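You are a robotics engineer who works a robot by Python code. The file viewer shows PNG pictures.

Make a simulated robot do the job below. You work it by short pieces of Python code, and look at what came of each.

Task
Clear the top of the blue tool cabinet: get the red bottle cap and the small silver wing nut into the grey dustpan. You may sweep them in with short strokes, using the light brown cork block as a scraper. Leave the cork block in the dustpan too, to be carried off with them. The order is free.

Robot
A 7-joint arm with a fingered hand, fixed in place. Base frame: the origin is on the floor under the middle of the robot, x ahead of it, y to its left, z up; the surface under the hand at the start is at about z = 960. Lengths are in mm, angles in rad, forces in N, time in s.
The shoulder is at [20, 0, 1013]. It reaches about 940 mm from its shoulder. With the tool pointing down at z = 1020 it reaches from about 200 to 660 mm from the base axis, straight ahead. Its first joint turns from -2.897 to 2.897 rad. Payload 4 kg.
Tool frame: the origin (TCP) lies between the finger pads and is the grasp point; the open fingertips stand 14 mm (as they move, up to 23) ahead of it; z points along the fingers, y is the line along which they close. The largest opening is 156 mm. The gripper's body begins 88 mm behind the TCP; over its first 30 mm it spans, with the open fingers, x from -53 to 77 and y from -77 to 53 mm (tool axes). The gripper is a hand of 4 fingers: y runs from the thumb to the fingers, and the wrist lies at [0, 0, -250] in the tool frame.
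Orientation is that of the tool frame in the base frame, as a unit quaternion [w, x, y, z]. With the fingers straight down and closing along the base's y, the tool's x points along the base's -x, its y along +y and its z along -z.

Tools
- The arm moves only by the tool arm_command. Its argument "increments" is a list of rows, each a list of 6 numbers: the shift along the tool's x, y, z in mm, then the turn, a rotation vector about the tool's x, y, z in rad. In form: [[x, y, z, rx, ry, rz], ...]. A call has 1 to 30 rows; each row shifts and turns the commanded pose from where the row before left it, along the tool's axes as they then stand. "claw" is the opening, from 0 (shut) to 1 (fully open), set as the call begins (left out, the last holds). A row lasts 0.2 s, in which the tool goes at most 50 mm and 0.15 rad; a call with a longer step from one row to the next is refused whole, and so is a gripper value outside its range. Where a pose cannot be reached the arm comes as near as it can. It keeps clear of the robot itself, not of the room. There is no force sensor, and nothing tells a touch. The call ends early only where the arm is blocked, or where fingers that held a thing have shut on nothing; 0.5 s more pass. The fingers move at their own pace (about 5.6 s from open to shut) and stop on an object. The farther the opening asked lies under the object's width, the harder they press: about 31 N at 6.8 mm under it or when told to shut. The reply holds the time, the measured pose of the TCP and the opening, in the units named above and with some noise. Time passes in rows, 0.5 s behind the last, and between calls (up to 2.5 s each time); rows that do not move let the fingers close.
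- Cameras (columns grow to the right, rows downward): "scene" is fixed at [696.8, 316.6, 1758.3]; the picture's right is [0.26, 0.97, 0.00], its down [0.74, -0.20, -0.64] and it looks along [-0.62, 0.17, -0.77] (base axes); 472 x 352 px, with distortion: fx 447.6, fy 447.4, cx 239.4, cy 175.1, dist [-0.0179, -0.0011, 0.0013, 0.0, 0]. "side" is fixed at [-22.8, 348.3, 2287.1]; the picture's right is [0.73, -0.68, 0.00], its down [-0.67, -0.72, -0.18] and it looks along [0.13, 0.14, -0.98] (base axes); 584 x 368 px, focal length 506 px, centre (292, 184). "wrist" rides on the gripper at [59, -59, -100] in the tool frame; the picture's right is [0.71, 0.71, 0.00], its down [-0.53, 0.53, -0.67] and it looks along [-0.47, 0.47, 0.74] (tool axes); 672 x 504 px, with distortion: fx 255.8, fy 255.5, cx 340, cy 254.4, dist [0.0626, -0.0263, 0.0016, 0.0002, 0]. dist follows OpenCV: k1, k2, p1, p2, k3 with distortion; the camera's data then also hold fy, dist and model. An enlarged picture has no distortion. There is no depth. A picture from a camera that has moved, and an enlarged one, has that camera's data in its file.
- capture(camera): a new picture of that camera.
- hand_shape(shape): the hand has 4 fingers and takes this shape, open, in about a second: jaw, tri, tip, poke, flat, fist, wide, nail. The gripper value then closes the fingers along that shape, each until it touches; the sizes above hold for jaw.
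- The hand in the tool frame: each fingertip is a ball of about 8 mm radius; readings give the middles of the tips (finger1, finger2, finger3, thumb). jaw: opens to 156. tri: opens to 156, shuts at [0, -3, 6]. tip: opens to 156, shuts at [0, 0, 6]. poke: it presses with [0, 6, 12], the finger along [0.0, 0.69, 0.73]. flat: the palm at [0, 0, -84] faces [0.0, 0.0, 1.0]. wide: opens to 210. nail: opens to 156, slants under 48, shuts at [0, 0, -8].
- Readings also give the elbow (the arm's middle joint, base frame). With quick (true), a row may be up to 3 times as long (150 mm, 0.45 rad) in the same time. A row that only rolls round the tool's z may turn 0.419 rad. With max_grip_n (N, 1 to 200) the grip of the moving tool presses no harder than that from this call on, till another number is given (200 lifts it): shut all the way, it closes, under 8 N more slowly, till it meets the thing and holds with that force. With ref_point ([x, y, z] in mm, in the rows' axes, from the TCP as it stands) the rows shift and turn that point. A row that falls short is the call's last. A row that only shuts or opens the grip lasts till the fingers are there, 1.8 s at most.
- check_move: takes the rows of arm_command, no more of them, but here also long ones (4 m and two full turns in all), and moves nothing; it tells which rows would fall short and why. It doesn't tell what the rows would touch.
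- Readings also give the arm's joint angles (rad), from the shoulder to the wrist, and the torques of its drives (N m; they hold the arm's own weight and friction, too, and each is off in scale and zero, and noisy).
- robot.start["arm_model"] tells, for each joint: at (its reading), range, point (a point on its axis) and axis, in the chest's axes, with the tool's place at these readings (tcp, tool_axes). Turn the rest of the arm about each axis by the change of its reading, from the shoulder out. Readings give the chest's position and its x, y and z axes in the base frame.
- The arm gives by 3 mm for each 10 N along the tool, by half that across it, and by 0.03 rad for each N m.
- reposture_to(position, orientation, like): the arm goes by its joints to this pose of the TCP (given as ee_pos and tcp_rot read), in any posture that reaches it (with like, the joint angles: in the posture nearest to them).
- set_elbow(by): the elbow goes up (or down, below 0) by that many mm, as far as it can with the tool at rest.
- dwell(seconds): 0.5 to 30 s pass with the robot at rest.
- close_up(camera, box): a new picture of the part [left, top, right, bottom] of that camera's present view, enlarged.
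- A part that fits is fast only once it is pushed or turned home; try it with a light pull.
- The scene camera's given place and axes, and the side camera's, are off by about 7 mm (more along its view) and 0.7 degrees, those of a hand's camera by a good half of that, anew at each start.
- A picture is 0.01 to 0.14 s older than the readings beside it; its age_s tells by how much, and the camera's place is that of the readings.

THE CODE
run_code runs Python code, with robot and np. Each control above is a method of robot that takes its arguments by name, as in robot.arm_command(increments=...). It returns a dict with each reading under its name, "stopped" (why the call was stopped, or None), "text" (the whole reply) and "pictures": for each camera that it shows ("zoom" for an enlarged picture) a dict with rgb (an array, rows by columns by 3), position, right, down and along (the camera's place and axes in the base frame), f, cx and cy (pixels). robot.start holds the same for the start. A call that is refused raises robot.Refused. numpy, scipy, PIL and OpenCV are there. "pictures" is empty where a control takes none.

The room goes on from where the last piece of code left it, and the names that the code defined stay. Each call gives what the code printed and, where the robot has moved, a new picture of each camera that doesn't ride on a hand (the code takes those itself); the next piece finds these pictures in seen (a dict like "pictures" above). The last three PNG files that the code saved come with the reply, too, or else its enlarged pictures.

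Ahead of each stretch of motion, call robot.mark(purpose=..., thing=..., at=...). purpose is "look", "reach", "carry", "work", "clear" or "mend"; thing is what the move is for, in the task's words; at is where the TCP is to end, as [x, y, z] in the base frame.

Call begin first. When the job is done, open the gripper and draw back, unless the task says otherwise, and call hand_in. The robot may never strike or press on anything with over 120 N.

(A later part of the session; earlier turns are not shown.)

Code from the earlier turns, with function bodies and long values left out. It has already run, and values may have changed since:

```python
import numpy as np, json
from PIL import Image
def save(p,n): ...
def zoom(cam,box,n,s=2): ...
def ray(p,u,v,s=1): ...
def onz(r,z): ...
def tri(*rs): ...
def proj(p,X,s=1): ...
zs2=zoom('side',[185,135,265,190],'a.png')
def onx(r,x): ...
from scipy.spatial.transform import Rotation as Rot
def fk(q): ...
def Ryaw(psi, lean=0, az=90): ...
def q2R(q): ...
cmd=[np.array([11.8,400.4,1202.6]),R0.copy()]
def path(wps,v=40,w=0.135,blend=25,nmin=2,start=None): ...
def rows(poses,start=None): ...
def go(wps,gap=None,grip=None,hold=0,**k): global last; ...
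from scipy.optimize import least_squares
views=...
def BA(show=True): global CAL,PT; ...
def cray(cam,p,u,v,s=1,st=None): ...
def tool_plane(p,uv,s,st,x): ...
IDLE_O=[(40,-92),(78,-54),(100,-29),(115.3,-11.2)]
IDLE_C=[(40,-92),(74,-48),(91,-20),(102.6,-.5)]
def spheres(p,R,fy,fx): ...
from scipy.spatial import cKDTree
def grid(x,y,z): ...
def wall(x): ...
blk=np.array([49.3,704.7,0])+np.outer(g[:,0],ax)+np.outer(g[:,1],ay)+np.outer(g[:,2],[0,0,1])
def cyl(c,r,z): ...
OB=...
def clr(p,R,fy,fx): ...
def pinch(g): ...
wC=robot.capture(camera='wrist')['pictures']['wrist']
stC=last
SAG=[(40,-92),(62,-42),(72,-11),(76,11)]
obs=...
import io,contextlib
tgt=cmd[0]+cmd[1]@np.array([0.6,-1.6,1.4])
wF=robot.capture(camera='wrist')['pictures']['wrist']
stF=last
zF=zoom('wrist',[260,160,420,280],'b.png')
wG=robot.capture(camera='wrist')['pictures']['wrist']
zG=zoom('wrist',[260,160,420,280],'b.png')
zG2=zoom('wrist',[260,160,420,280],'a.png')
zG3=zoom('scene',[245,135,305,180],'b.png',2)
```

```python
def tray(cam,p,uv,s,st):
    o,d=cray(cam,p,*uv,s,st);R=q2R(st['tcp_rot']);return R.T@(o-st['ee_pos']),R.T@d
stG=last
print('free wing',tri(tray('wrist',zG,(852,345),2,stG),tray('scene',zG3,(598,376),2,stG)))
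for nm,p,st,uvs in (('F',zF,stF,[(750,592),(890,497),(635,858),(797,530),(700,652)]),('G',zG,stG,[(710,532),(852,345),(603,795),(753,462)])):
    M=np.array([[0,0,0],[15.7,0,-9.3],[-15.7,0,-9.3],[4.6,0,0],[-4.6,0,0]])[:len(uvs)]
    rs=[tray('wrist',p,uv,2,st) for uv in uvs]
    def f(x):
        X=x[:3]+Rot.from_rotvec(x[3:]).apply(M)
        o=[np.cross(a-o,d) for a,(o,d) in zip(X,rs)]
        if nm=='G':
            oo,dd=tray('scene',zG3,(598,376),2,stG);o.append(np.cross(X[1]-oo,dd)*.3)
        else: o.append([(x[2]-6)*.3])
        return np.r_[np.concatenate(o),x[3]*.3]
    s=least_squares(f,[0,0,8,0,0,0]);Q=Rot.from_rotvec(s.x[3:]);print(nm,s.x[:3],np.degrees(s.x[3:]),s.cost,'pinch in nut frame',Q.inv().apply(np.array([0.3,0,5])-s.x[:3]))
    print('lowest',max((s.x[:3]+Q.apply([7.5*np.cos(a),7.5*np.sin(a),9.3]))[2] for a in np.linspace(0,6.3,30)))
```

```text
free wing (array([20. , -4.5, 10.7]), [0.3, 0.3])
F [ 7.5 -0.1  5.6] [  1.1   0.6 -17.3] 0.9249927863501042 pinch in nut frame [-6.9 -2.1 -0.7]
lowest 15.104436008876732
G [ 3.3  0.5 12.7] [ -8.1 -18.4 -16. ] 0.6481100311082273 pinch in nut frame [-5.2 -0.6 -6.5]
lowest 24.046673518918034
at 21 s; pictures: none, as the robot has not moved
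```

```python
Rn=Ryaw(-160,4,75)
wps=[([88,580,1037],Ryaw(-128,1,75)),([180,618,1037],Rn),([190,621,1010],Rn),([190,621,986],Rn)]
ps=path(wps,v=26,blend=15)
for p,R in ps:
    c=clr(p,R,[pinch(4)],[IDLE_C,pinch(156),SAG]); n=cyl(p+R@[6,0,0],16,(p[2]-25,p[2]-5))
    cc=min(t.query(n)[0].min() for t in OB.values());print(p,min(c.values()),round(cc,1),np.linalg.norm(p-250*R[:,2]-[20,0,1013]).round()); assert min(c.values())>5 and cc>5
ck=robot.check_move(increments=rows(ps))['text'];print(ck); assert 'would fall short: row' not in ck
robot.mark(purpose='carry',thing='silver wing nut',at=[190,621,986])
go(wps,v=26,blend=15)
wH=robot.capture(camera='wrist')['pictures']['wrist']; save(wH,'a.png')
zH=zoom('wrist',[260,160,420,280],'b.png')
```

```text
[  64.   566.9 1007.5] 23.2 58.1 618.0
[  74.9  572.9 1020.9] 28.6 52.9 629.0
[  90.3  580.7 1034.8] 28.1 38.2 641.0
[ 109.7  589.  1037. ] 31.1 19.7 649.0
[ 129.9  597.3 1037. ] 20.2 8.6 657.0
[ 150.   605.6 1037. ] 19.9 9.1 665.0
[ 170.   613.9 1036.8] 29.0 16.2 674.0
[ 184.1  619.2 1025.5] 27.6 22.4 676.0
[ 189.4  620.8 1004.5] 18.2 27.1 671.0
[190.  621.  991.1] 14.0 27.7 666.0
[190. 621. 986.] 12.5 27.6 665.0
every row is in reach
fingertips at the last pose, as now bent (base frame): [[280.0, 653.0, 990.0], [193.0, 614.0, 982.0], [99.0, 588.0, 981.0], [187.0, 629.0, 982.0]]
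11 rows; time: 23.3
ee_pos: [189.6, 619.8, 988.2]
tcp_rot: [-0.031, 0.984, 0.174, 0.015]
finger_gap: 5.4
shape: tip
fingertips: [[96.2, 0.0, 1.6], [0.4, 8.2, 4.5], [-96.8, 0.9, 2.6], [0.6, -6.9, 4.2]]
joint angles: [-0.937, 0.949, 0.956, 0.805, 2.395, -1.571, -0.353]
joint torques: [0.55, -19.99, 4.75, -6.48, 0.14, 0.1, 0.0]
elbow: [161.4, 240.8, 1185.4]
joints allow a turn about the tool's z of: [3.491, -2.618]
 stopped None
err [-0.4 -1.2  2.2] [-0.1 -0.   0.1]
b.png {'f': 1081.4, 'cx': 335.9, 'cy': 397.1, 'rgb': (506, 672, 3)}
at 23 s; pictures: scene, side, a.png, b.png
```

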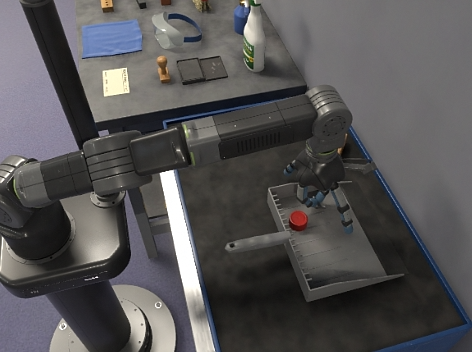

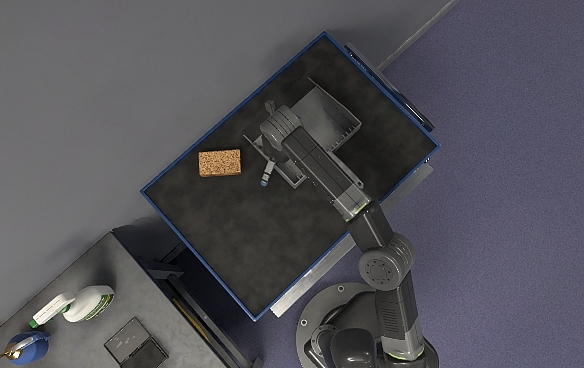

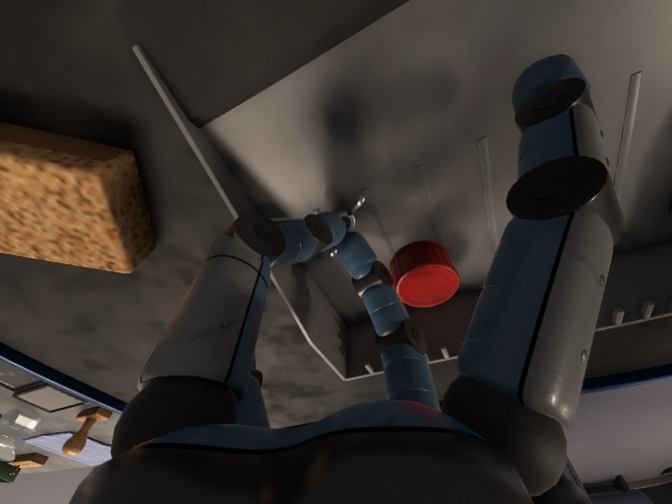

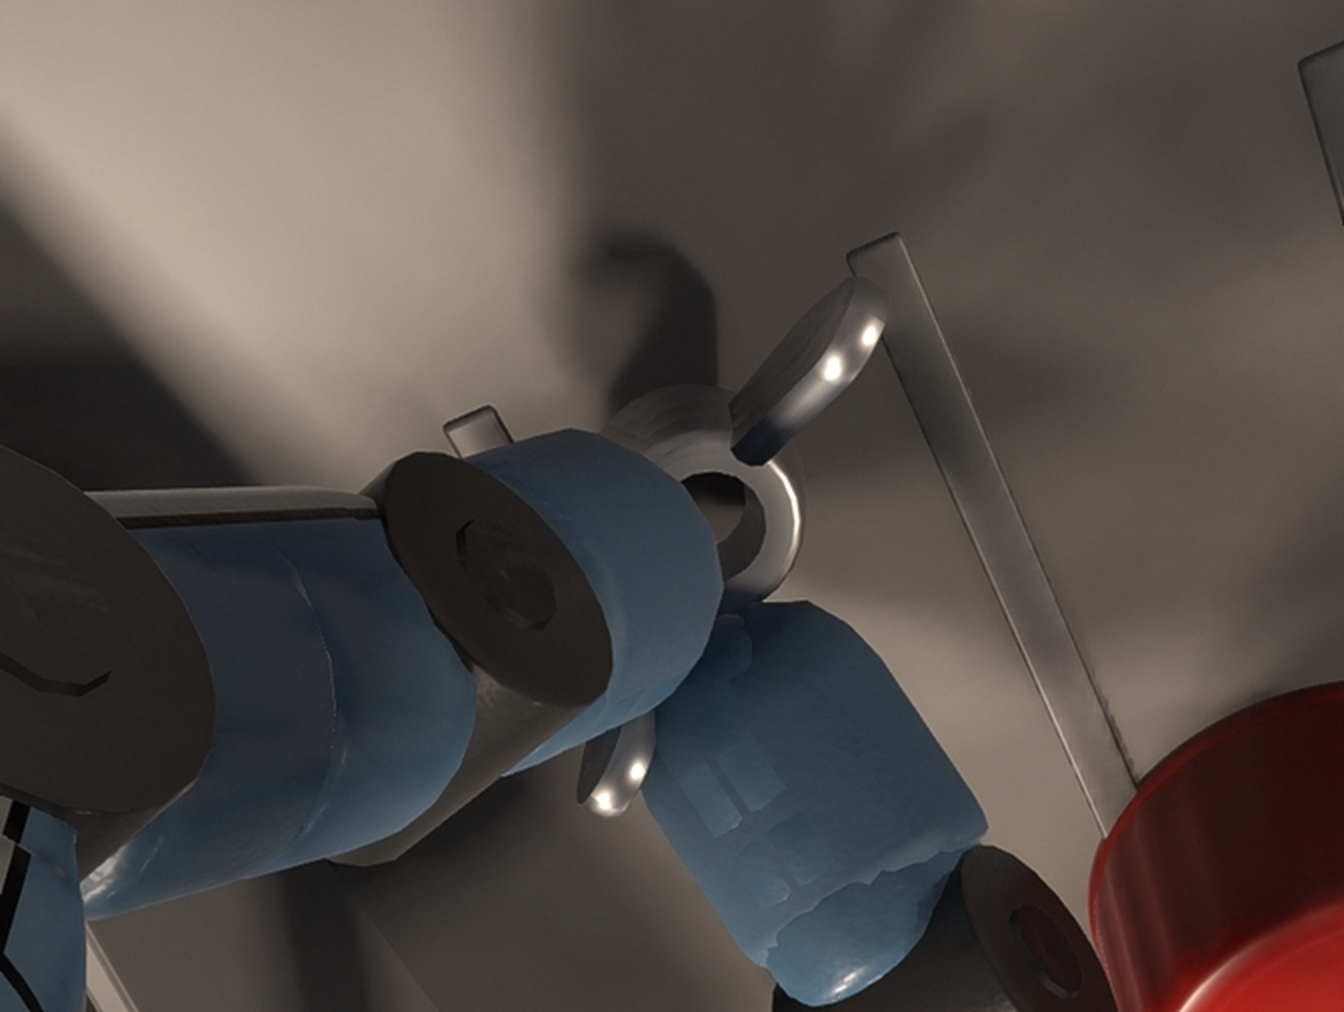

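```python
robot.mark(purpose='clear',thing='silver wing nut',at=[190,621,986])
go([],gap=24,hold=1); stH=last
zH=zoom('wrist',[260,160,420,280],'a.png')
zH2=zoom('wrist',[0,30,240,290],'b.png')
```

```text
1 rows; time: 25.0
ee_pos: [189.8, 620.0, 988.1]
tcp_rot: [-0.031, 0.984, 0.174, 0.015]
finger_gap: 25.1
shape: tip
fingertips: [[114.2, -0.3, -11.1], [-0.2, 18.9, 6.1], [-113.1, 0.0, -9.0], [0.1, -19.9, 5.9]]
joint angles: [-0.937, 0.949, 0.956, 0.805, 2.395, -1.571, -0.353]
joint torques: [0.16, -20.92, 4.75, -6.2, 0.2, 0.03, 0.02]
elbow: [159.6, 244.0, 1183.6]
joints allow a turn about the tool's z of: [3.491, -2.618]
 stopped None
err [-0.2 -1.   2.1] [-0.1 -0.   0.1]
a.png {'f': 1081.4, 'cx': 335.9, 'cy': 397.1, 'rgb': (506, 672, 3)}
b.png {'f': 485.2, 'cx': 758.4, 'cy': 438.7, 'rgb': (506, 672, 3)}
at 25 s; pictures: scene, side, a.png, b.png
```

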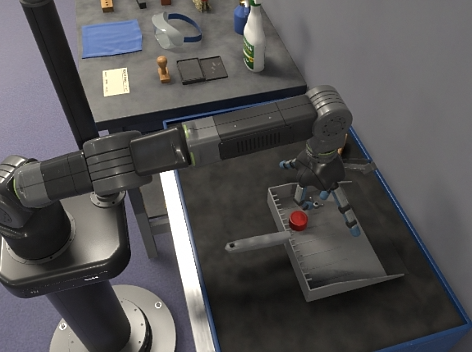

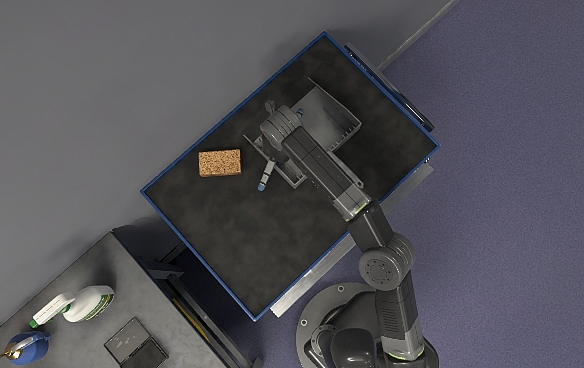

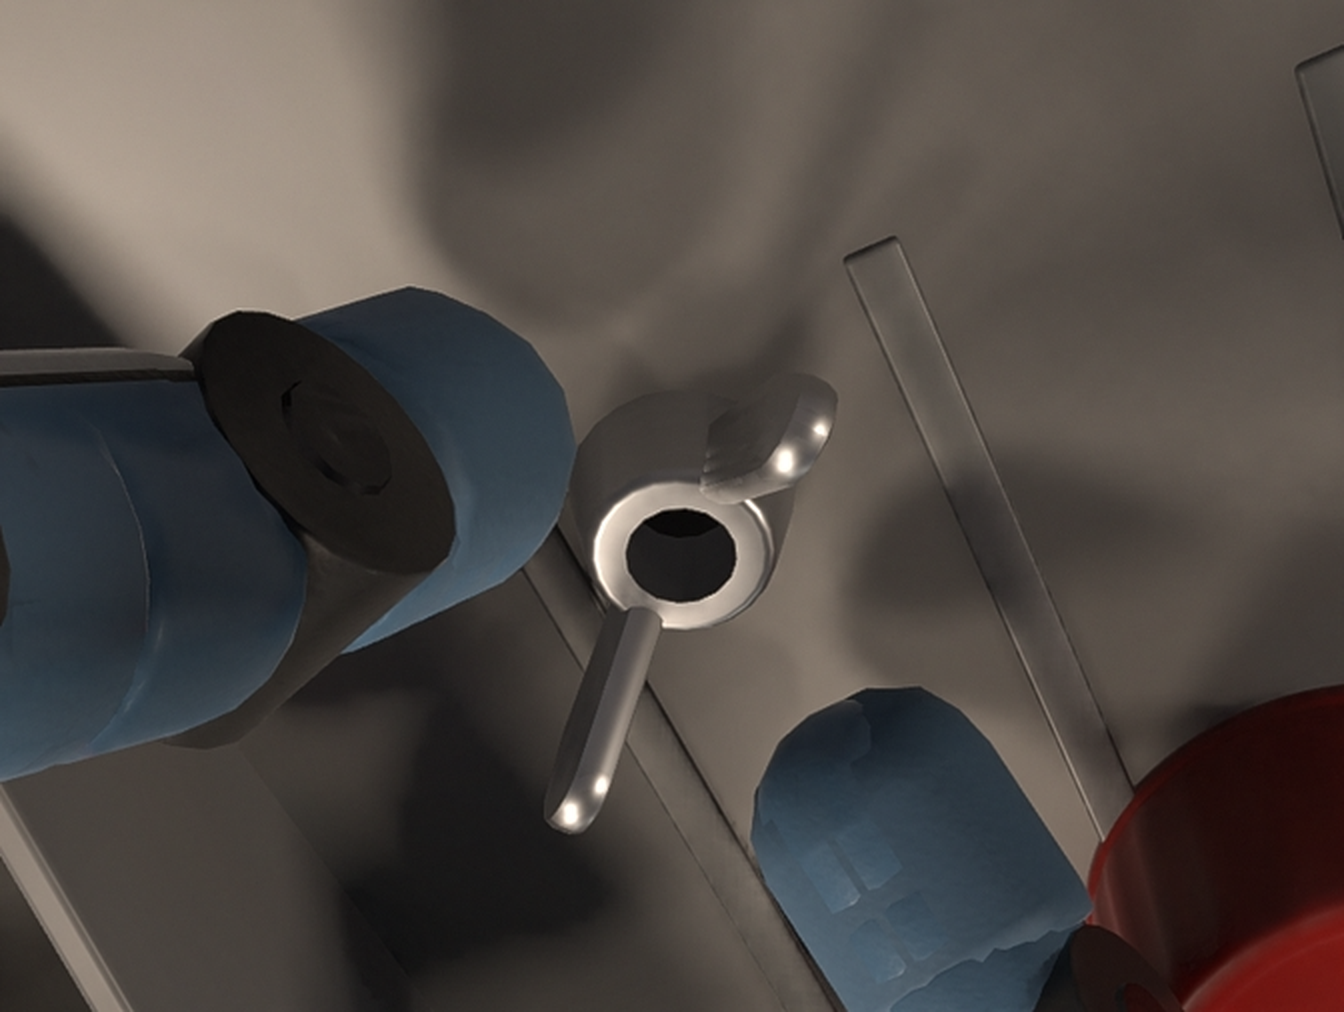

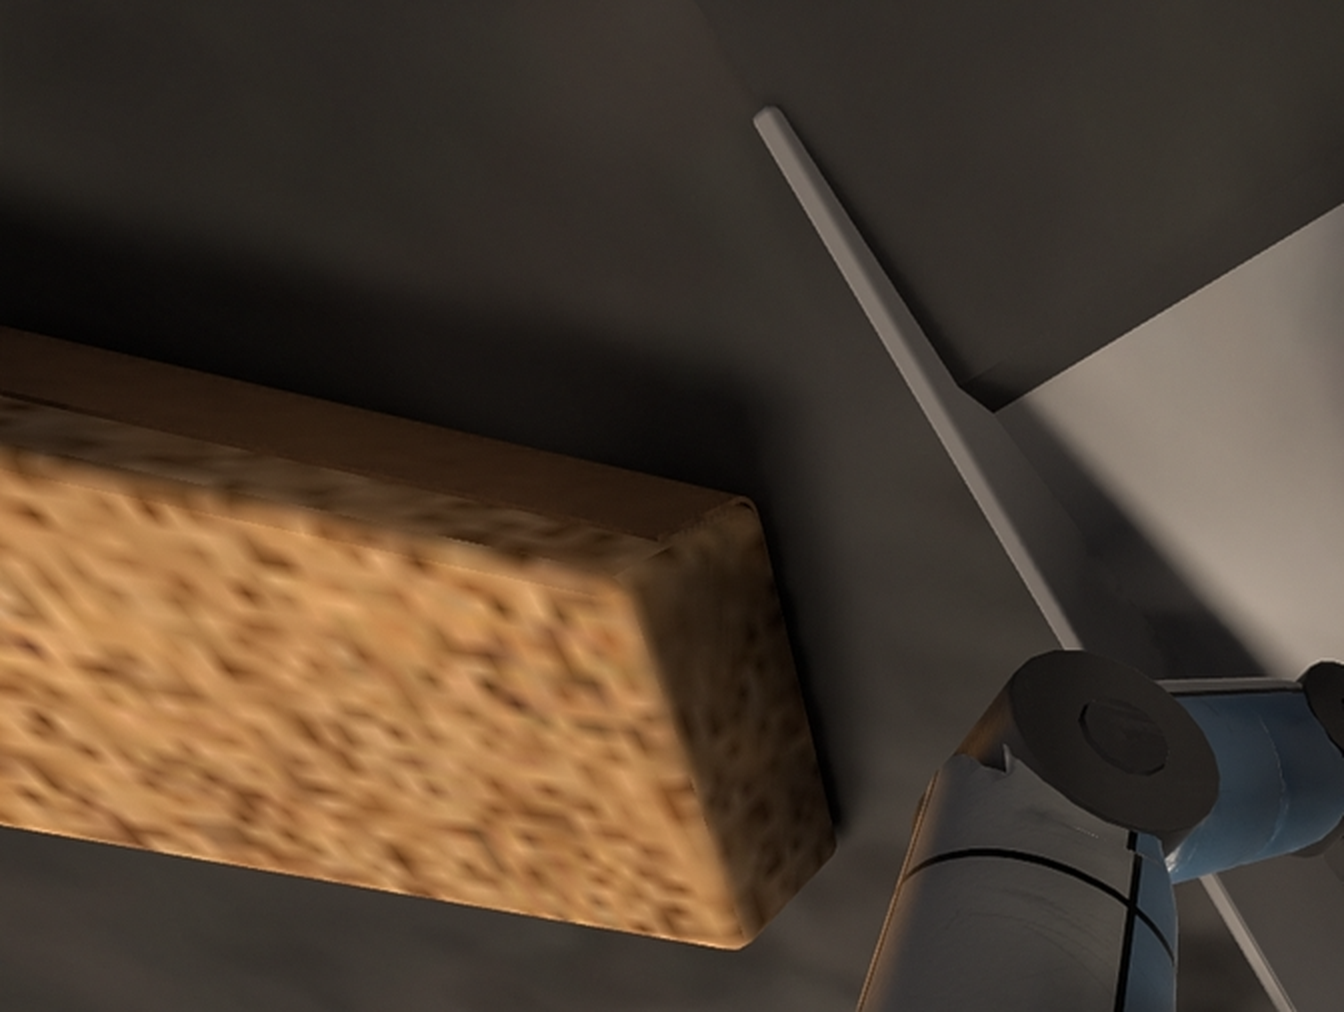

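```python
views['H']=(np.array(stH['ee_pos']),q2R(stH['tcp_rot']))
for k,a in {'TR':(624,579),'BR':(742,951),'TRbot':(757,498),'BRbot':(836,848),'pantip':(766,113)}.items(): obs.append(('wrist','H',zH2,a,2,k,.8))
obs.append(('wrist','H',zH,(870,249),2,'rib2',.5))
with contextlib.redirect_stdout(io.StringIO()): BA()
for k in ('TL(-x..,+y)','TR','BR','BL','TRbot','BRbot','rib2','cornerbot'): print(k,PT[k])
C4=np.array([PT[k] for k in ('TL(-x..,+y)','TR','BR','BL')]);bc=C4.mean(0);d=C4[0]-C4[1]+C4[3]-C4[2];print(bc,np.degrees(np.arctan2(d[1],d[0])),np.linalg.norm(d)/2,np.linalg.norm(C4[1]-C4[2]))
print('rim inner',onz(cray('side',zs2,200,160,2),960),'outer',onz(cray('side',zs2,150,125,2),975))
OB['nut']=cKDTree(cyl((192,618),19,(962,982)))
OB['rim']=cKDTree(grid((-100,200),(783,800),(960,978)))
for lean,az in ((11,88),(11.5,88),(12,88),(11.5,84),(11.5,92)):
    R=Ryaw(-218.3,lean,az);G=np.array([bc[0],bc[1],979.]);p=G-6*R[:,2]
    print(lean,az,p,np.linalg.norm(p-250*R[:,2]-[20,0,1013]).round(1),[round((G+R@[a,b,0])[2]-960,1) for a,b in((68,0),(-68,0),(0,68),(0,-68),(63,0),(-63,0),(0,38),(0,-38))],clr(p,R,[pinch(122)],[pinch(122)]))
Rb=Ryaw(-218.3,11.3,88);pb=np.array([bc[0],bc[1],979.])-6*Rb[:,2]
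wps=[([190,621,1030],Rn),([120,655,1036],Ryaw(-190,9,84)),([49,690,1026],Ryaw(-218.3,12.5,88))]
ps=path(wps,v=26,blend=15)
for p,R in ps: print(p,min(clr(p,R,[pinch(25),pinch(60)],[IDLE_O]).items(),key=lambda x:x[1]),np.linalg.norm(p-250*R[:,2]-[20,0,1013]).round())
print(robot.check_move(increments=rows(ps+[(pb,Rb)]))['text'])
```

```text
TL(-x..,+y) [ 26.8 762.  987.5]
TR [111.2 694.8 987.7]
BR [ 73.5 647.5 987.4]
BL [-10.8 714.8 987.2]
TRbot [112.  696.  961.8]
BRbot [ 72.4 648.2 960.8]
rib2 [210.4 630.9 963.6]
cornerbot [149.7 521.9 959.8]
[ 50.2 704.8 987.5] 141.43997420111495 107.92300512461942 60.48822235387542
rim inner [ 33.3 786.9 960. ] outer [ 30.1 794.1 975. ]
11 88 [ 50.1 703.6 984.9] 691.6 [np.float64(11.3), np.float64(26.7), np.float64(8.5), np.float64(29.5), np.float64(11.9), np.float64(26.1), np.float64(13.2), np.float64(24.8)] {'L': 33.5, 'R': 270.7, 'back': 124.6, 'comb': 118.6, 'handle': 184.8, 'ridge': 43.7, 'block': 4.2, 'cap': 121.4, 'nut': 66.8, 'rim': 19.2}
11.5 88 [ 50.1 703.6 984.9] 689.4 [np.float64(11.0), np.float64(27.0), np.float64(8.1), np.float64(29.9), np.float64(11.6), np.float64(26.4), np.float64(12.9), np.float64(25.1)] {'L': 33.5, 'R': 270.7, 'back': 124.2, 'comb': 118.2, 'handle': 184.6, 'ridge': 43.6, 'block': 4.2, 'cap': 121.3, 'nut': 66.7, 'rim': 19.4}
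12 88 [ 50.1 703.5 984.9] 687.2 [np.float64(10.6), np.float64(27.4), np.float64(7.6), np.float64(30.4), np.float64(11.2), np.float64(26.8), np.float64(12.6), np.float64(25.4)] {'L': 33.4, 'R': 270.7, 'back': 123.8, 'comb': 117.8, 'handle': 184.3, 'ridge': 43.6, 'block': 4.2, 'cap': 121.2, 'nut': 66.6, 'rim': 19.7}
11.5 84 [ 50.  703.6 984.9] 689.5 [np.float64(11.8), np.float64(26.2), np.float64(7.5), np.float64(30.5), np.float64(12.3), np.float64(25.7), np.float64(12.6), np.float64(25.4)] {'L': 33.7, 'R': 271.0, 'back': 124.5, 'comb': 118.6, 'handle': 185.1, 'ridge': 43.7, 'block': 4.3, 'cap': 121.5, 'nut': 67.0, 'rim': 19.7}
11.5 92 [ 50.2 703.6 984.9] 689.5 [np.float64(10.2), np.float64(27.8), np.float64(8.7), np.float64(29.3), np.float64(10.9), np.float64(27.1), np.float64(13.2), np.float64(24.8)] {'L': 33.2, 'R': 270.5, 'back': 124.0, 'comb': 117.9, 'handle': 184.1, 'ridge': 43.6, 'block': 4.2, 'cap': 121.0, 'nut': 66.4, 'rim': 19.1}
[190.  621.  993.9] ('nut', -3.8) 667.0
[ 190.   621.  1012.9] ('cap', 13.8) 674.0
[ 184.1  623.9 1029.5] ('cap', 31.5) 680.0
[ 167.8  631.8 1031.9] ('L', 21.8) 680.0
[ 150.9  640.  1033.4] ('L', 14.2) 679.0
[ 134.   648.2 1034.8] ('L', 21.8) 679.0
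[ 116.7  656.6 1035.2] ('L', 39.1) 680.0
[  98.5  665.6 1033. ] ('block', 29.8) 681.0
[  80.3  674.6 1030.4] ('block', 22.7) 683.0
[  63.3  682.9 1028. ] ('block', 22.1) 685.0
[  52.9  688.1 1026.6] ('L', 19.0) 686.0
[  49.  690. 1026.] ('L', 18.8) 686.0
every row is in reach
fingertips at the last pose, as now bent (base frame): [[140.0, 631.0, 983.0], [38.0, 690.0, 977.0], [-39.0, 771.0, 1008.0], [63.0, 720.0, 983.0]]
at 25 s; pictures: scene, side
```

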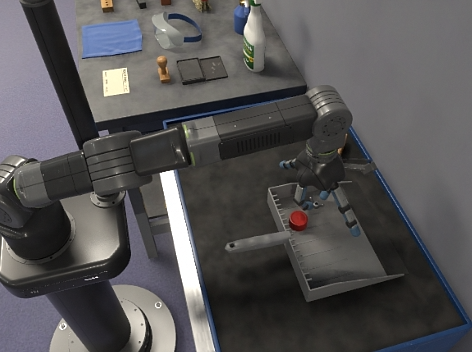

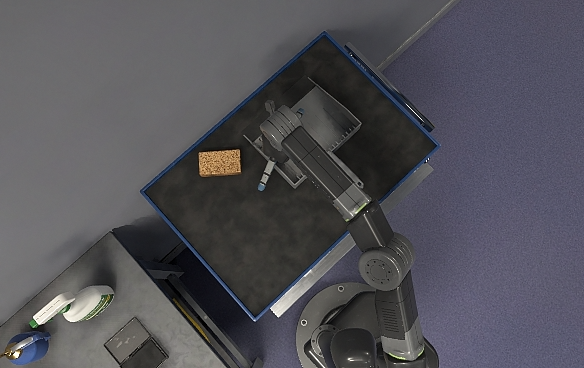

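```python
robot.mark(purpose='reach',thing='cork block',at=[50,704,985])
wps=[([190,621,1032],Rn),([120,655,1039],Ryaw(-190,9,84)),([50,693,1030],Ryaw(-218.5,13,88))]
go(wps,gap=124,v=26,blend=15)
last=robot.hand_shape(shape='jaw'); stI=last; print(last['text'].split('joint torq')[0])
wI=robot.capture(camera='wrist')['pictures']['wrist']; save(wI,'a.png')
zI=zoom('wrist',[200,90,480,320],'b.png')
```

```text
12 rows; time: 27.9
ee_pos: [48.7, 693.3, 1030.3]
tcp_rot: [-0.108, 0.938, -0.328, -0.034]
finger_gap: 120.9
shape: tip
fingertips: [[114.2, -0.3, -11.1], [0.3, 70.2, 6.3], [-112.5, 0.3, -9.5], [0.0, -69.8, 6.2]]
joint angles: [-1.332, 1.016, 0.86, 0.457, 2.386, -1.576, 0.78]
joint torques: [0.03, -21.72, 2.92, -6.33, 0.07, 0.12, 0.04]
elbow: [60.9, 290.0, 1161.3]
joints allow a turn about the tool's z of: [2.269, -3.84]
 stopped None
err [-1.3  0.3  0.3] [ 0.   0.1 -0. ]
time: 28.8
ee_pos: [49.1, 693.4, 1030.1]
tcp_rot: [-0.108, 0.938, -0.328, -0.034]
finger_gap: 155.5
shape: jaw
fingertips: [[87.0, 0.6, 5.7], [-0.1, 86.5, 5.7], [-85.7, -0.3, 6.0], [-0.5, -86.3, 7.6]]
joint angles: [-1.332, 1.016, 0.86, 0.457, 2.386, -1.576, 0.778]

b.png {'f': 569.5, 'cx': 336.0, 'cy': 360.1, 'rgb': (506, 672, 3)}
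at 29 s; pictures: scene, side, a.png, b.png
```

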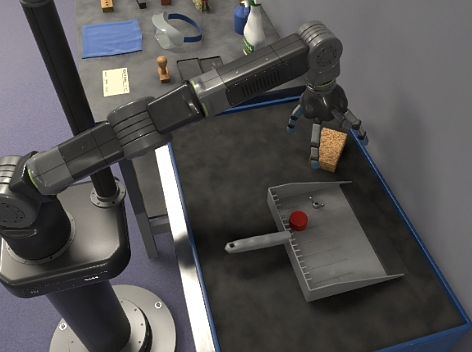

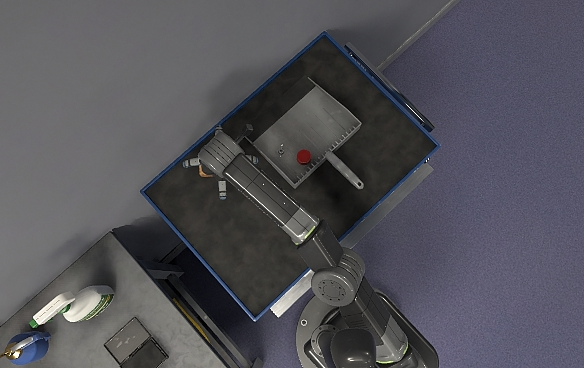

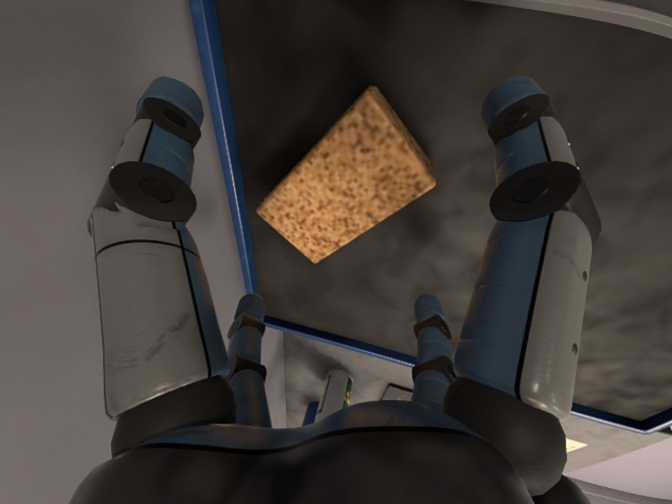

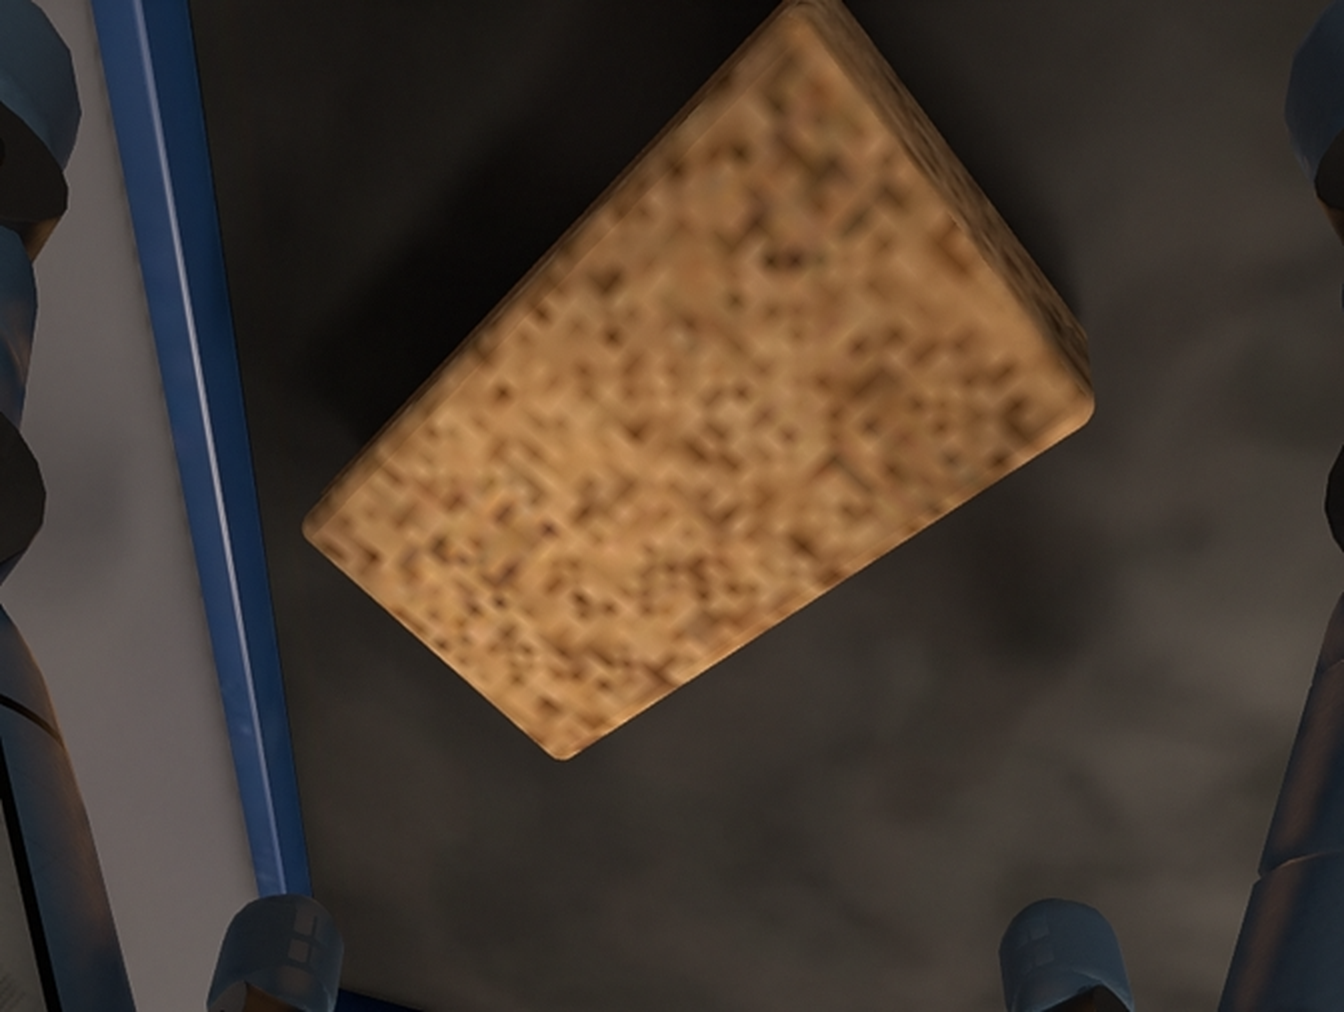

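```python
cs=np.array([onz(cray('wrist',zI,*a,2),987) for a in ((301,532),(797,0),(1099,412),(562,765))]);print(cs,cs.mean(0))
assert np.linalg.norm(cs.mean(0)[:2]-bc[:2])<3
c2=(cs.mean(0)+bc)/2
Rb=Ryaw(-218.5,11,88);pb=np.array([c2[0],c2[1],978.6])-6*Rb[:,2];print(pb)
wps=[(pb+[0,-1,22],Ryaw(-218.5,13,88)),(pb,Rb)]
ps=path(wps,v=12,blend=8)
for p,R in ps: print(p,min(clr(p,R,[pinch(121),pinch(140)],[pinch(121),pinch(140)]).items(),key=lambda x:x[1]),np.linalg.norm(p-250*R[:,2]-[20,0,1013]).round(1))
ck=robot.check_move(increments=rows(ps))['text'];print(ck); assert 'every row is in reach' in ck
robot.mark(purpose='reach',thing='cork block',at=[round(float(x)) for x in pb])
go(wps,gap=120,v=12,blend=8)
wJ=robot.capture(camera='wrist')['pictures']['wrist']; save(wJ,'a.png')
zJ=zoom('scene',[270,100,390,190],'b.png',2)
```

```text
[[ 23.4 762.7 987. ]
 [109.4 695.4 987. ]
 [ 71.  648.3 987. ]
 [-14.7 715.6 987. ]] [ 47.3 705.5 987. ]
[ 48.7 704.  984.5]
[  49.8  694.2 1027.1] ('block', 22.2) 688.7
[  49.4  697.2 1020.1] ('block', 15.5) 688.8
[  48.9  701.  1010.9] ('block', 7.7) 689.2
[  48.7  703.1 1001.4] ('block', 4.2) 689.9
[ 48.7 703.6 992.3] ('block', 4.0) 690.8
[ 48.7 703.9 986.6] ('block', 3.9) 691.5
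[ 48.7 704.  984.5] ('block', 3.8) 691.8
every row is in reach
fingertips at the last pose, as now bent (base frame): [[117.0, 652.0, 970.0], [-5.0, 639.0, 966.0], [-19.0, 758.0, 989.0], [102.0, 771.0, 992.0]]
7 rows; time: 30.6
ee_pos: [48.7, 703.8, 985.2]
tcp_rot: [-0.092, 0.939, -0.329, -0.03]
finger_gap: 118.9
shape: jaw
fingertips: [[67.6, -0.1, 6.2], [-0.3, 66.8, 6.1], [-67.8, -0.1, 5.3], [0.1, -67.4, 6.1]]
joint angles: [-1.37, 1.112, 0.85, 0.382, 2.363, -1.569, 0.759]
joint torques: [-0.49, -21.95, 2.7, -5.82, 0.14, -0.02, -0.02]
elbow: [52.7, 298.8, 1134.6]
joints allow a turn about the tool's z of: [2.269, -3.665]
 stopped None
err [ 0.  -0.2  0.7] [ 0.1  0.2 -0.1]
b.png {'f': 1738.4, 'cx': -116.8, 'cy': 292.9, 'rgb': (351, 472, 3)}
at 31 s; pictures: scene, side, a.png, b.png
```

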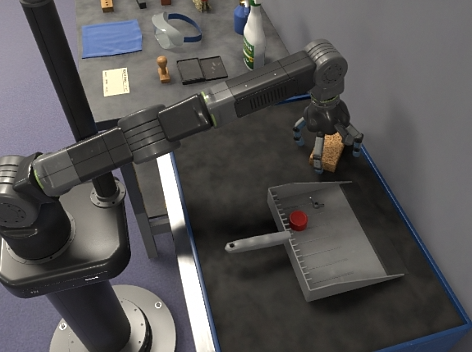

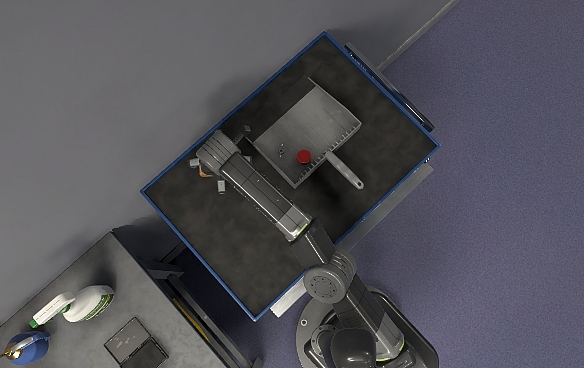

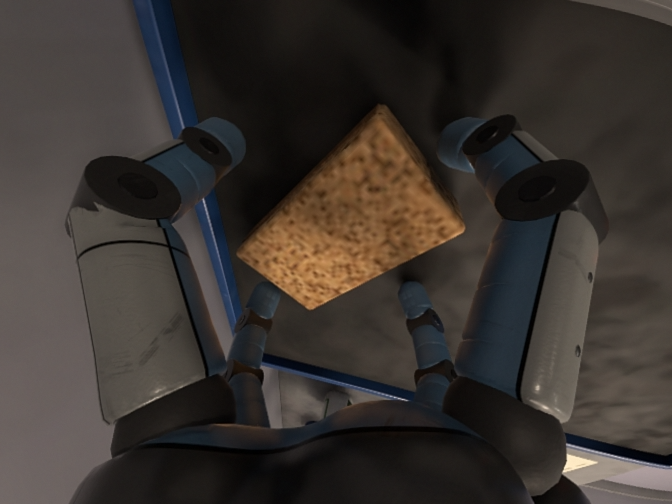

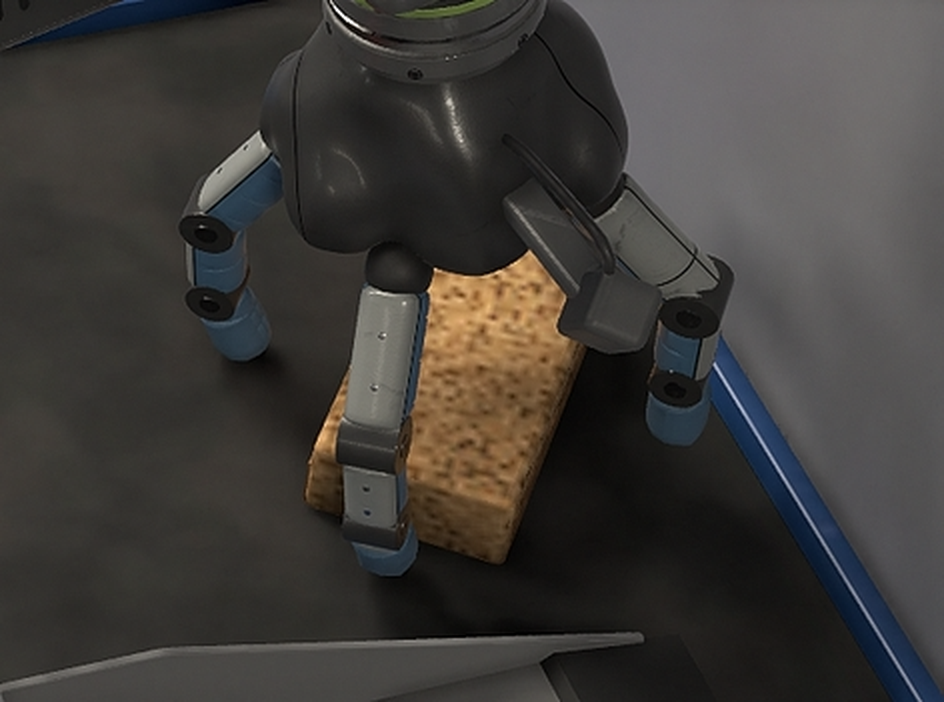

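```python
go([(pb+[0,0,-1.5],Rb)],gap=0,grip=12,nmin=3,hold=6); stJ=last
wJ=robot.capture(camera='wrist')['pictures']['wrist']; save(wJ,'a.png')
zJ=zoom('scene',[270,100,390,190],'b.png',2)
for G,dy in (((312,618),-6.5),((310,616),-6.5),((306,618),-6.5),((306,616),-10),((306,616),-14),((304,618),-20)):
    R=Rot.from_euler('z',dy,degrees=True).as_matrix()@Rb;p=np.array([*G,980.5])-6*R[:,2]
    print(G,dy,np.linalg.norm(p-250*R[:,2]-[20,0,1013]).round(1),clr(p,R,[pinch(122)],[pinch(122)]),min(min(clr(p+[0,0,h],R,[pinch(122)],[pinch(122)]).values()) for h in (10,20,30,40)))
```

```text
9 rows; time: 35.2
ee_pos: [48.5, 704.0, 983.5]
tcp_rot: [-0.092, 0.94, -0.328, -0.028]
finger_gap: 77.2
shape: jaw
fingertips: [[59.5, -0.1, 6.1], [0.7, 31.5, 6.5], [-63.0, -0.2, 5.7], [0.2, -41.7, 6.3]]
joint angles: [-1.363, 1.107, 0.85, 0.401, 2.363, -1.562, 0.764]
joint torques: [0.14, -21.39, 2.83, -5.72, 0.22, 0.03, 0.05]
elbow: [55.2, 305.0, 1137.9]
joints allow a turn about the tool's z of: [2.269, -3.665]
 stopped None
err [-0.2  0.   0.5] [ 0.  -0.1  0. ]
b.png {'f': 1738.4, 'cx': -116.8, 'cy': 292.9, 'rgb': (351, 472, 3)}
(312, 618) -6.5 673.4 {'L': 99.5, 'R': 14.6, 'back': 25.5, 'comb': 14.2, 'handle': 17.8, 'ridge': 20.1, 'block': 144.7, 'cap': 7.5, 'nut': 58.1, 'rim': 124.8} 8.9
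(310, 616) -6.5 670.9 {'L': 97.5, 'R': 16.6, 'back': 23.6, 'comb': 12.2, 'handle': 15.8, 'ridge': 21.7, 'block': 143.1, 'cap': 5.5, 'nut': 55.3, 'rim': 125.6} 7.0
(306, 618) -6.5 670.9 {'L': 93.5, 'R': 20.6, 'back': 25.5, 'comb': 14.2, 'handle': 17.8, 'ridge': 20.1, 'block': 138.8, 'cap': 1.6, 'nut': 53.4, 'rim': 122.1} 3.0
(306, 616) -10 668.5 {'L': 90.3, 'R': 21.2, 'back': 21.0, 'comb': 9.6, 'handle': 19.2, 'ridge': 19.4, 'block': 141.4, 'cap': -1.5, 'nut': 50.6, 'rim': 122.6} 0.1
(306, 616) -14 667.8 {'L': 86.7, 'R': 18.3, 'back': 18.1, 'comb': 6.7, 'handle': 23.6, 'ridge': 17.2, 'block': 144.2, 'cap': -4.2, 'nut': 45.9, 'rim': 121.7} -1.4
(304, 618) -20 668.2 {'L': 80.0, 'R': 15.9, 'back': 16.3, 'comb': 4.8, 'handle': 33.4, 'ridge': 13.3, 'block': 146.7, 'cap': -6.1, 'nut': 35.9, 'rim': 118.4} -2.9
at 35 s; pictures: scene, side, a.png, b.png
```

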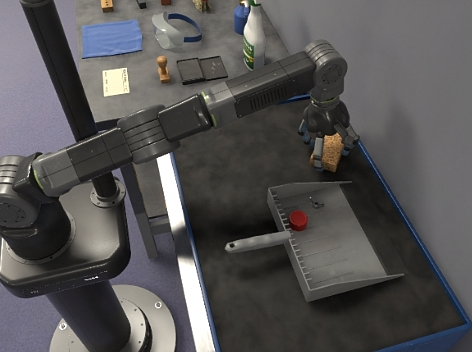

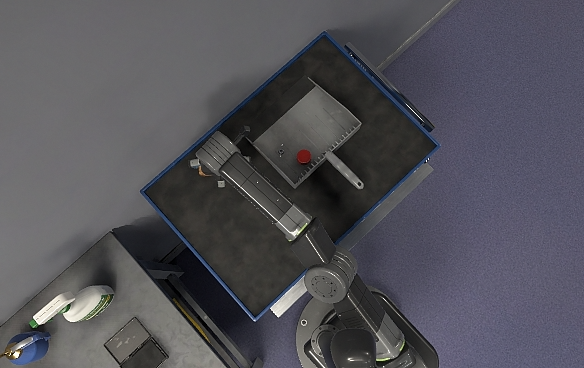

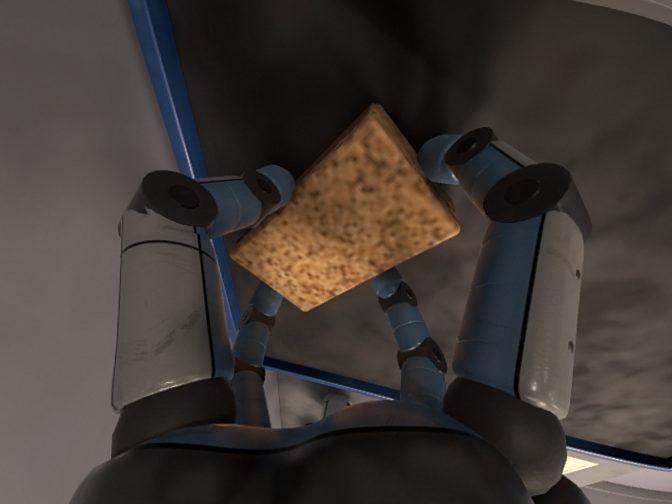

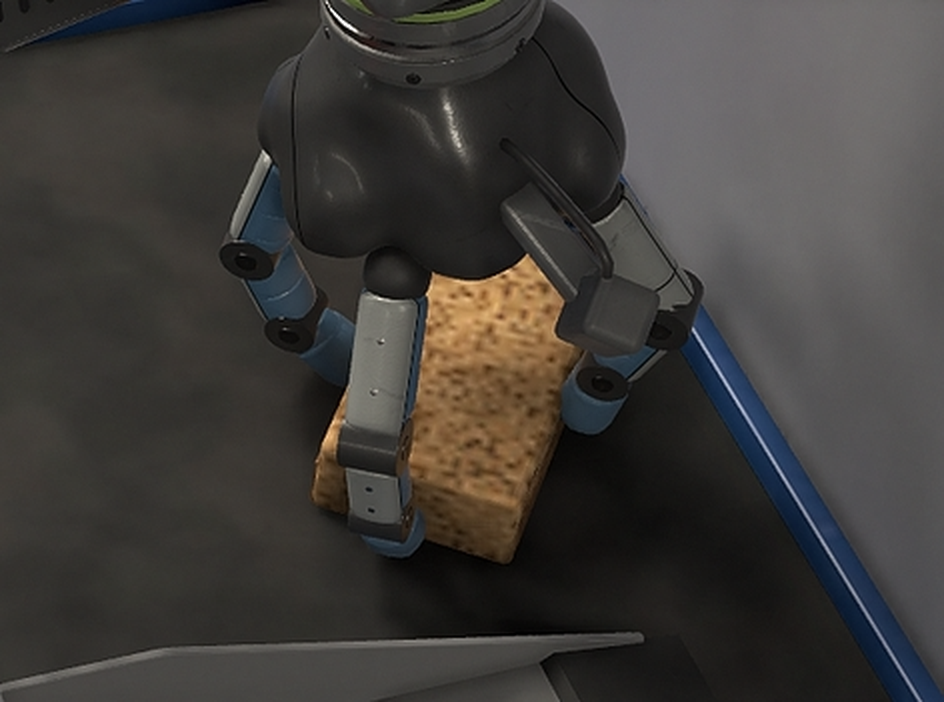

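```python
zK=zoom('scene',[270,172,360,240],'a.png',3)
for uv in ((997,411),(1040,470),(1080,530),(1125,620)): print(onx(cray('wrist',zH2,*uv,2,stH),151.5))
for uv in ((200,126),(345,320),(330,297)): print(onx(cray('wrist',wH,*uv,1,stH),151.5))
for uv in ((215,135),(235,75),(255,10)): print(onx(cray('wrist',wC,*uv,1,stC),151.5))
im=Image.fromarray(np.clip(np.asarray(wC['rgb']).astype(float)*2,0,255).astype('uint8')).crop((120,0,460,300)).resize((1020,900),Image.LANCZOS);im.save('b.png')
```

```text
a.png {'f': 2305.2, 'cx': -153.9, 'cy': 16.0, 'rgb': (351, 472, 3)}
[151.5 690.4 964.1]
[151.5 682.5 964.1]
[151.5 674.2 965. ]
[151.5 662.4 969.7]
[151.5 691.1 962.6]
[151.5 524.1 958.2]
[151.5 553.3 956.4]
[151.5 571.3 956.2]
[151.5 599.  957.2]
[151.5 621.4 960.4]
at 35 s; pictures: a.png, b.png
```

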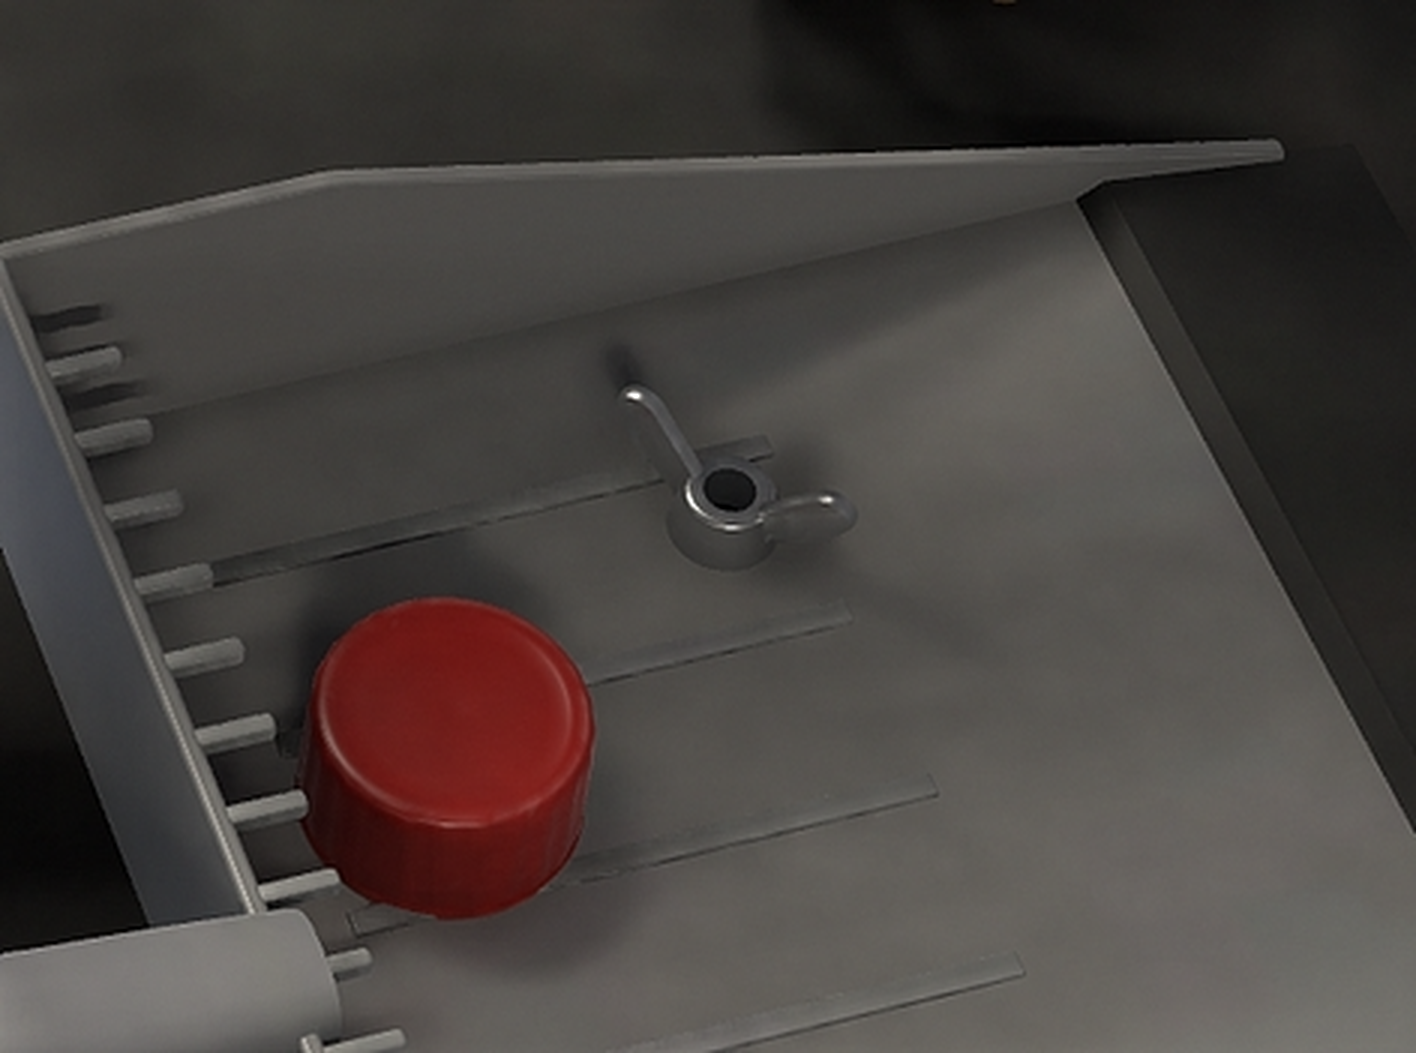

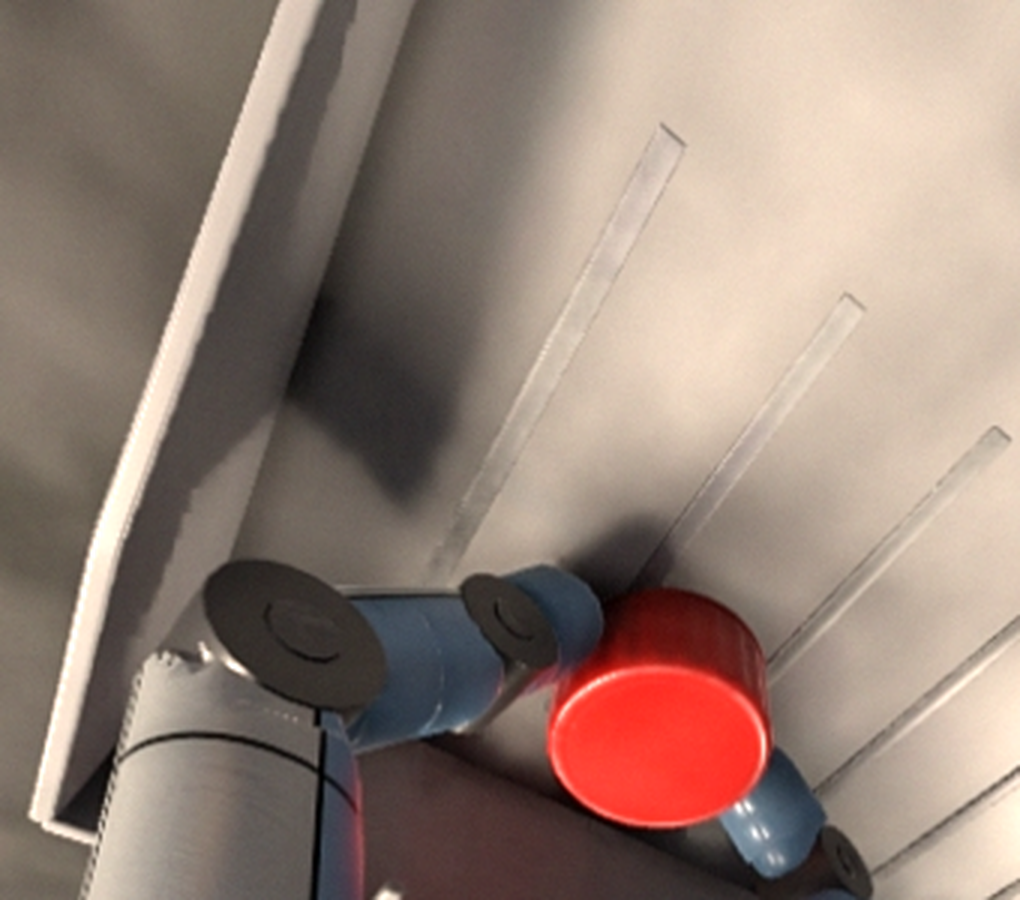

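```python
OB.pop('block')
Rp=Rot.from_euler('z',-5,degrees=True).as_matrix()@Rb;pp_=np.array([314,615,986.5])
wps=[([52,680,1046],Rb),([313,614,1046],Rp),(pp_,Rp)]
ps=path(wps,v=32,blend=22)
bl_t=(blk+[1,4,-1]-np.array(stJ['ee_pos']))@Rb
for p,R in ps:
    c=clr(p,R,[pinch(60)],[pinch(110)]); cc=min(t.query((p+bl_t@R.T)[::3])[0].min() for t in OB.values())
    print(p,min(c.values()),round(cc,1),np.linalg.norm(p-250*R[:,2]-[20,0,1013]).round(1)); assert min(c.values())>5 and cc>4
ck=robot.check_move(increments=rows(ps))['text'];print(ck); assert 'every row is in reach' in ck
robot.mark(purpose='carry',thing='cork block',at=[314,615,987])
go(wps,v=32,blend=22)
wL=robot.capture(camera='wrist')['pictures']['wrist']; save(wL,'a.png')
zL=zoom('scene',[255,170,415,310],'b.png',2)
```

```text
[ 49.2 700.5 992.2] 37.0 19.3 690.9
[  50.3  692.  1014.5] 42.6 31.6 690.6
[  55.8  681.5 1039.4] 48.5 46.0 690.5
[  79.3  673.1 1046. ] 37.1 39.5 687.0
[ 109.3  665.5 1046. ] 31.1 27.7 683.2
[ 139.3  657.9 1046. ] 42.5 24.3 680.8
[ 169.3  650.3 1046. ] 30.8 29.3 679.8
[ 199.3  642.8 1046. ] 34.6 34.3 680.1
[ 229.3  635.2 1046. ] 43.8 38.6 681.8
[ 259.3  627.6 1046. ] 43.6 39.1 684.8
[ 289.3  620.  1046. ] 40.4 32.3 689.2
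[ 310.4  614.8 1036.7] 24.6 18.5 689.6
[ 313.6  614.6 1010.8] 16.1 9.0 681.0
[313.9 614.9 993.1] 14.3 8.4 675.2
[314.  615.  986.5] 14.0 8.1 673.2
every row is in reach
fingertips at the last pose, as now bent (base frame): [[357.0, 576.0, 975.0], [292.0, 593.0, 976.0], [268.0, 658.0, 989.0], [342.0, 645.0, 988.0]]
15 rows; time: 38.6
ee_pos: [314.4, 614.1, 988.3]
tcp_rot: [-0.094, 0.924, -0.369, -0.024]
finger_gap: 76.8
shape: jaw
fingertips: [[59.5, -0.1, 6.1], [-0.3, 33.0, 6.5], [-63.0, -0.2, 5.7], [0.2, -41.7, 6.3]]
joint angles: [-0.805, 0.974, 0.86, 0.707, 2.485, -1.456, 0.506]
joint torques: [0.47, -21.65, 4.44, -6.26, 0.27, 0.17, 0.05]
elbow: [196.2, 223.7, 1175.8]
joints allow a turn about the tool's z of: [2.618, -3.491]
 stopped None
err [ 0.4 -0.9  1.8] [ 0.1 -0.1 -0. ]
b.png {'f': 1117.6, 'cx': -3.6, 'cy': 12.8, 'rgb': (351, 472, 3)}
at 39 s; pictures: scene, side, a.png, b.png
```

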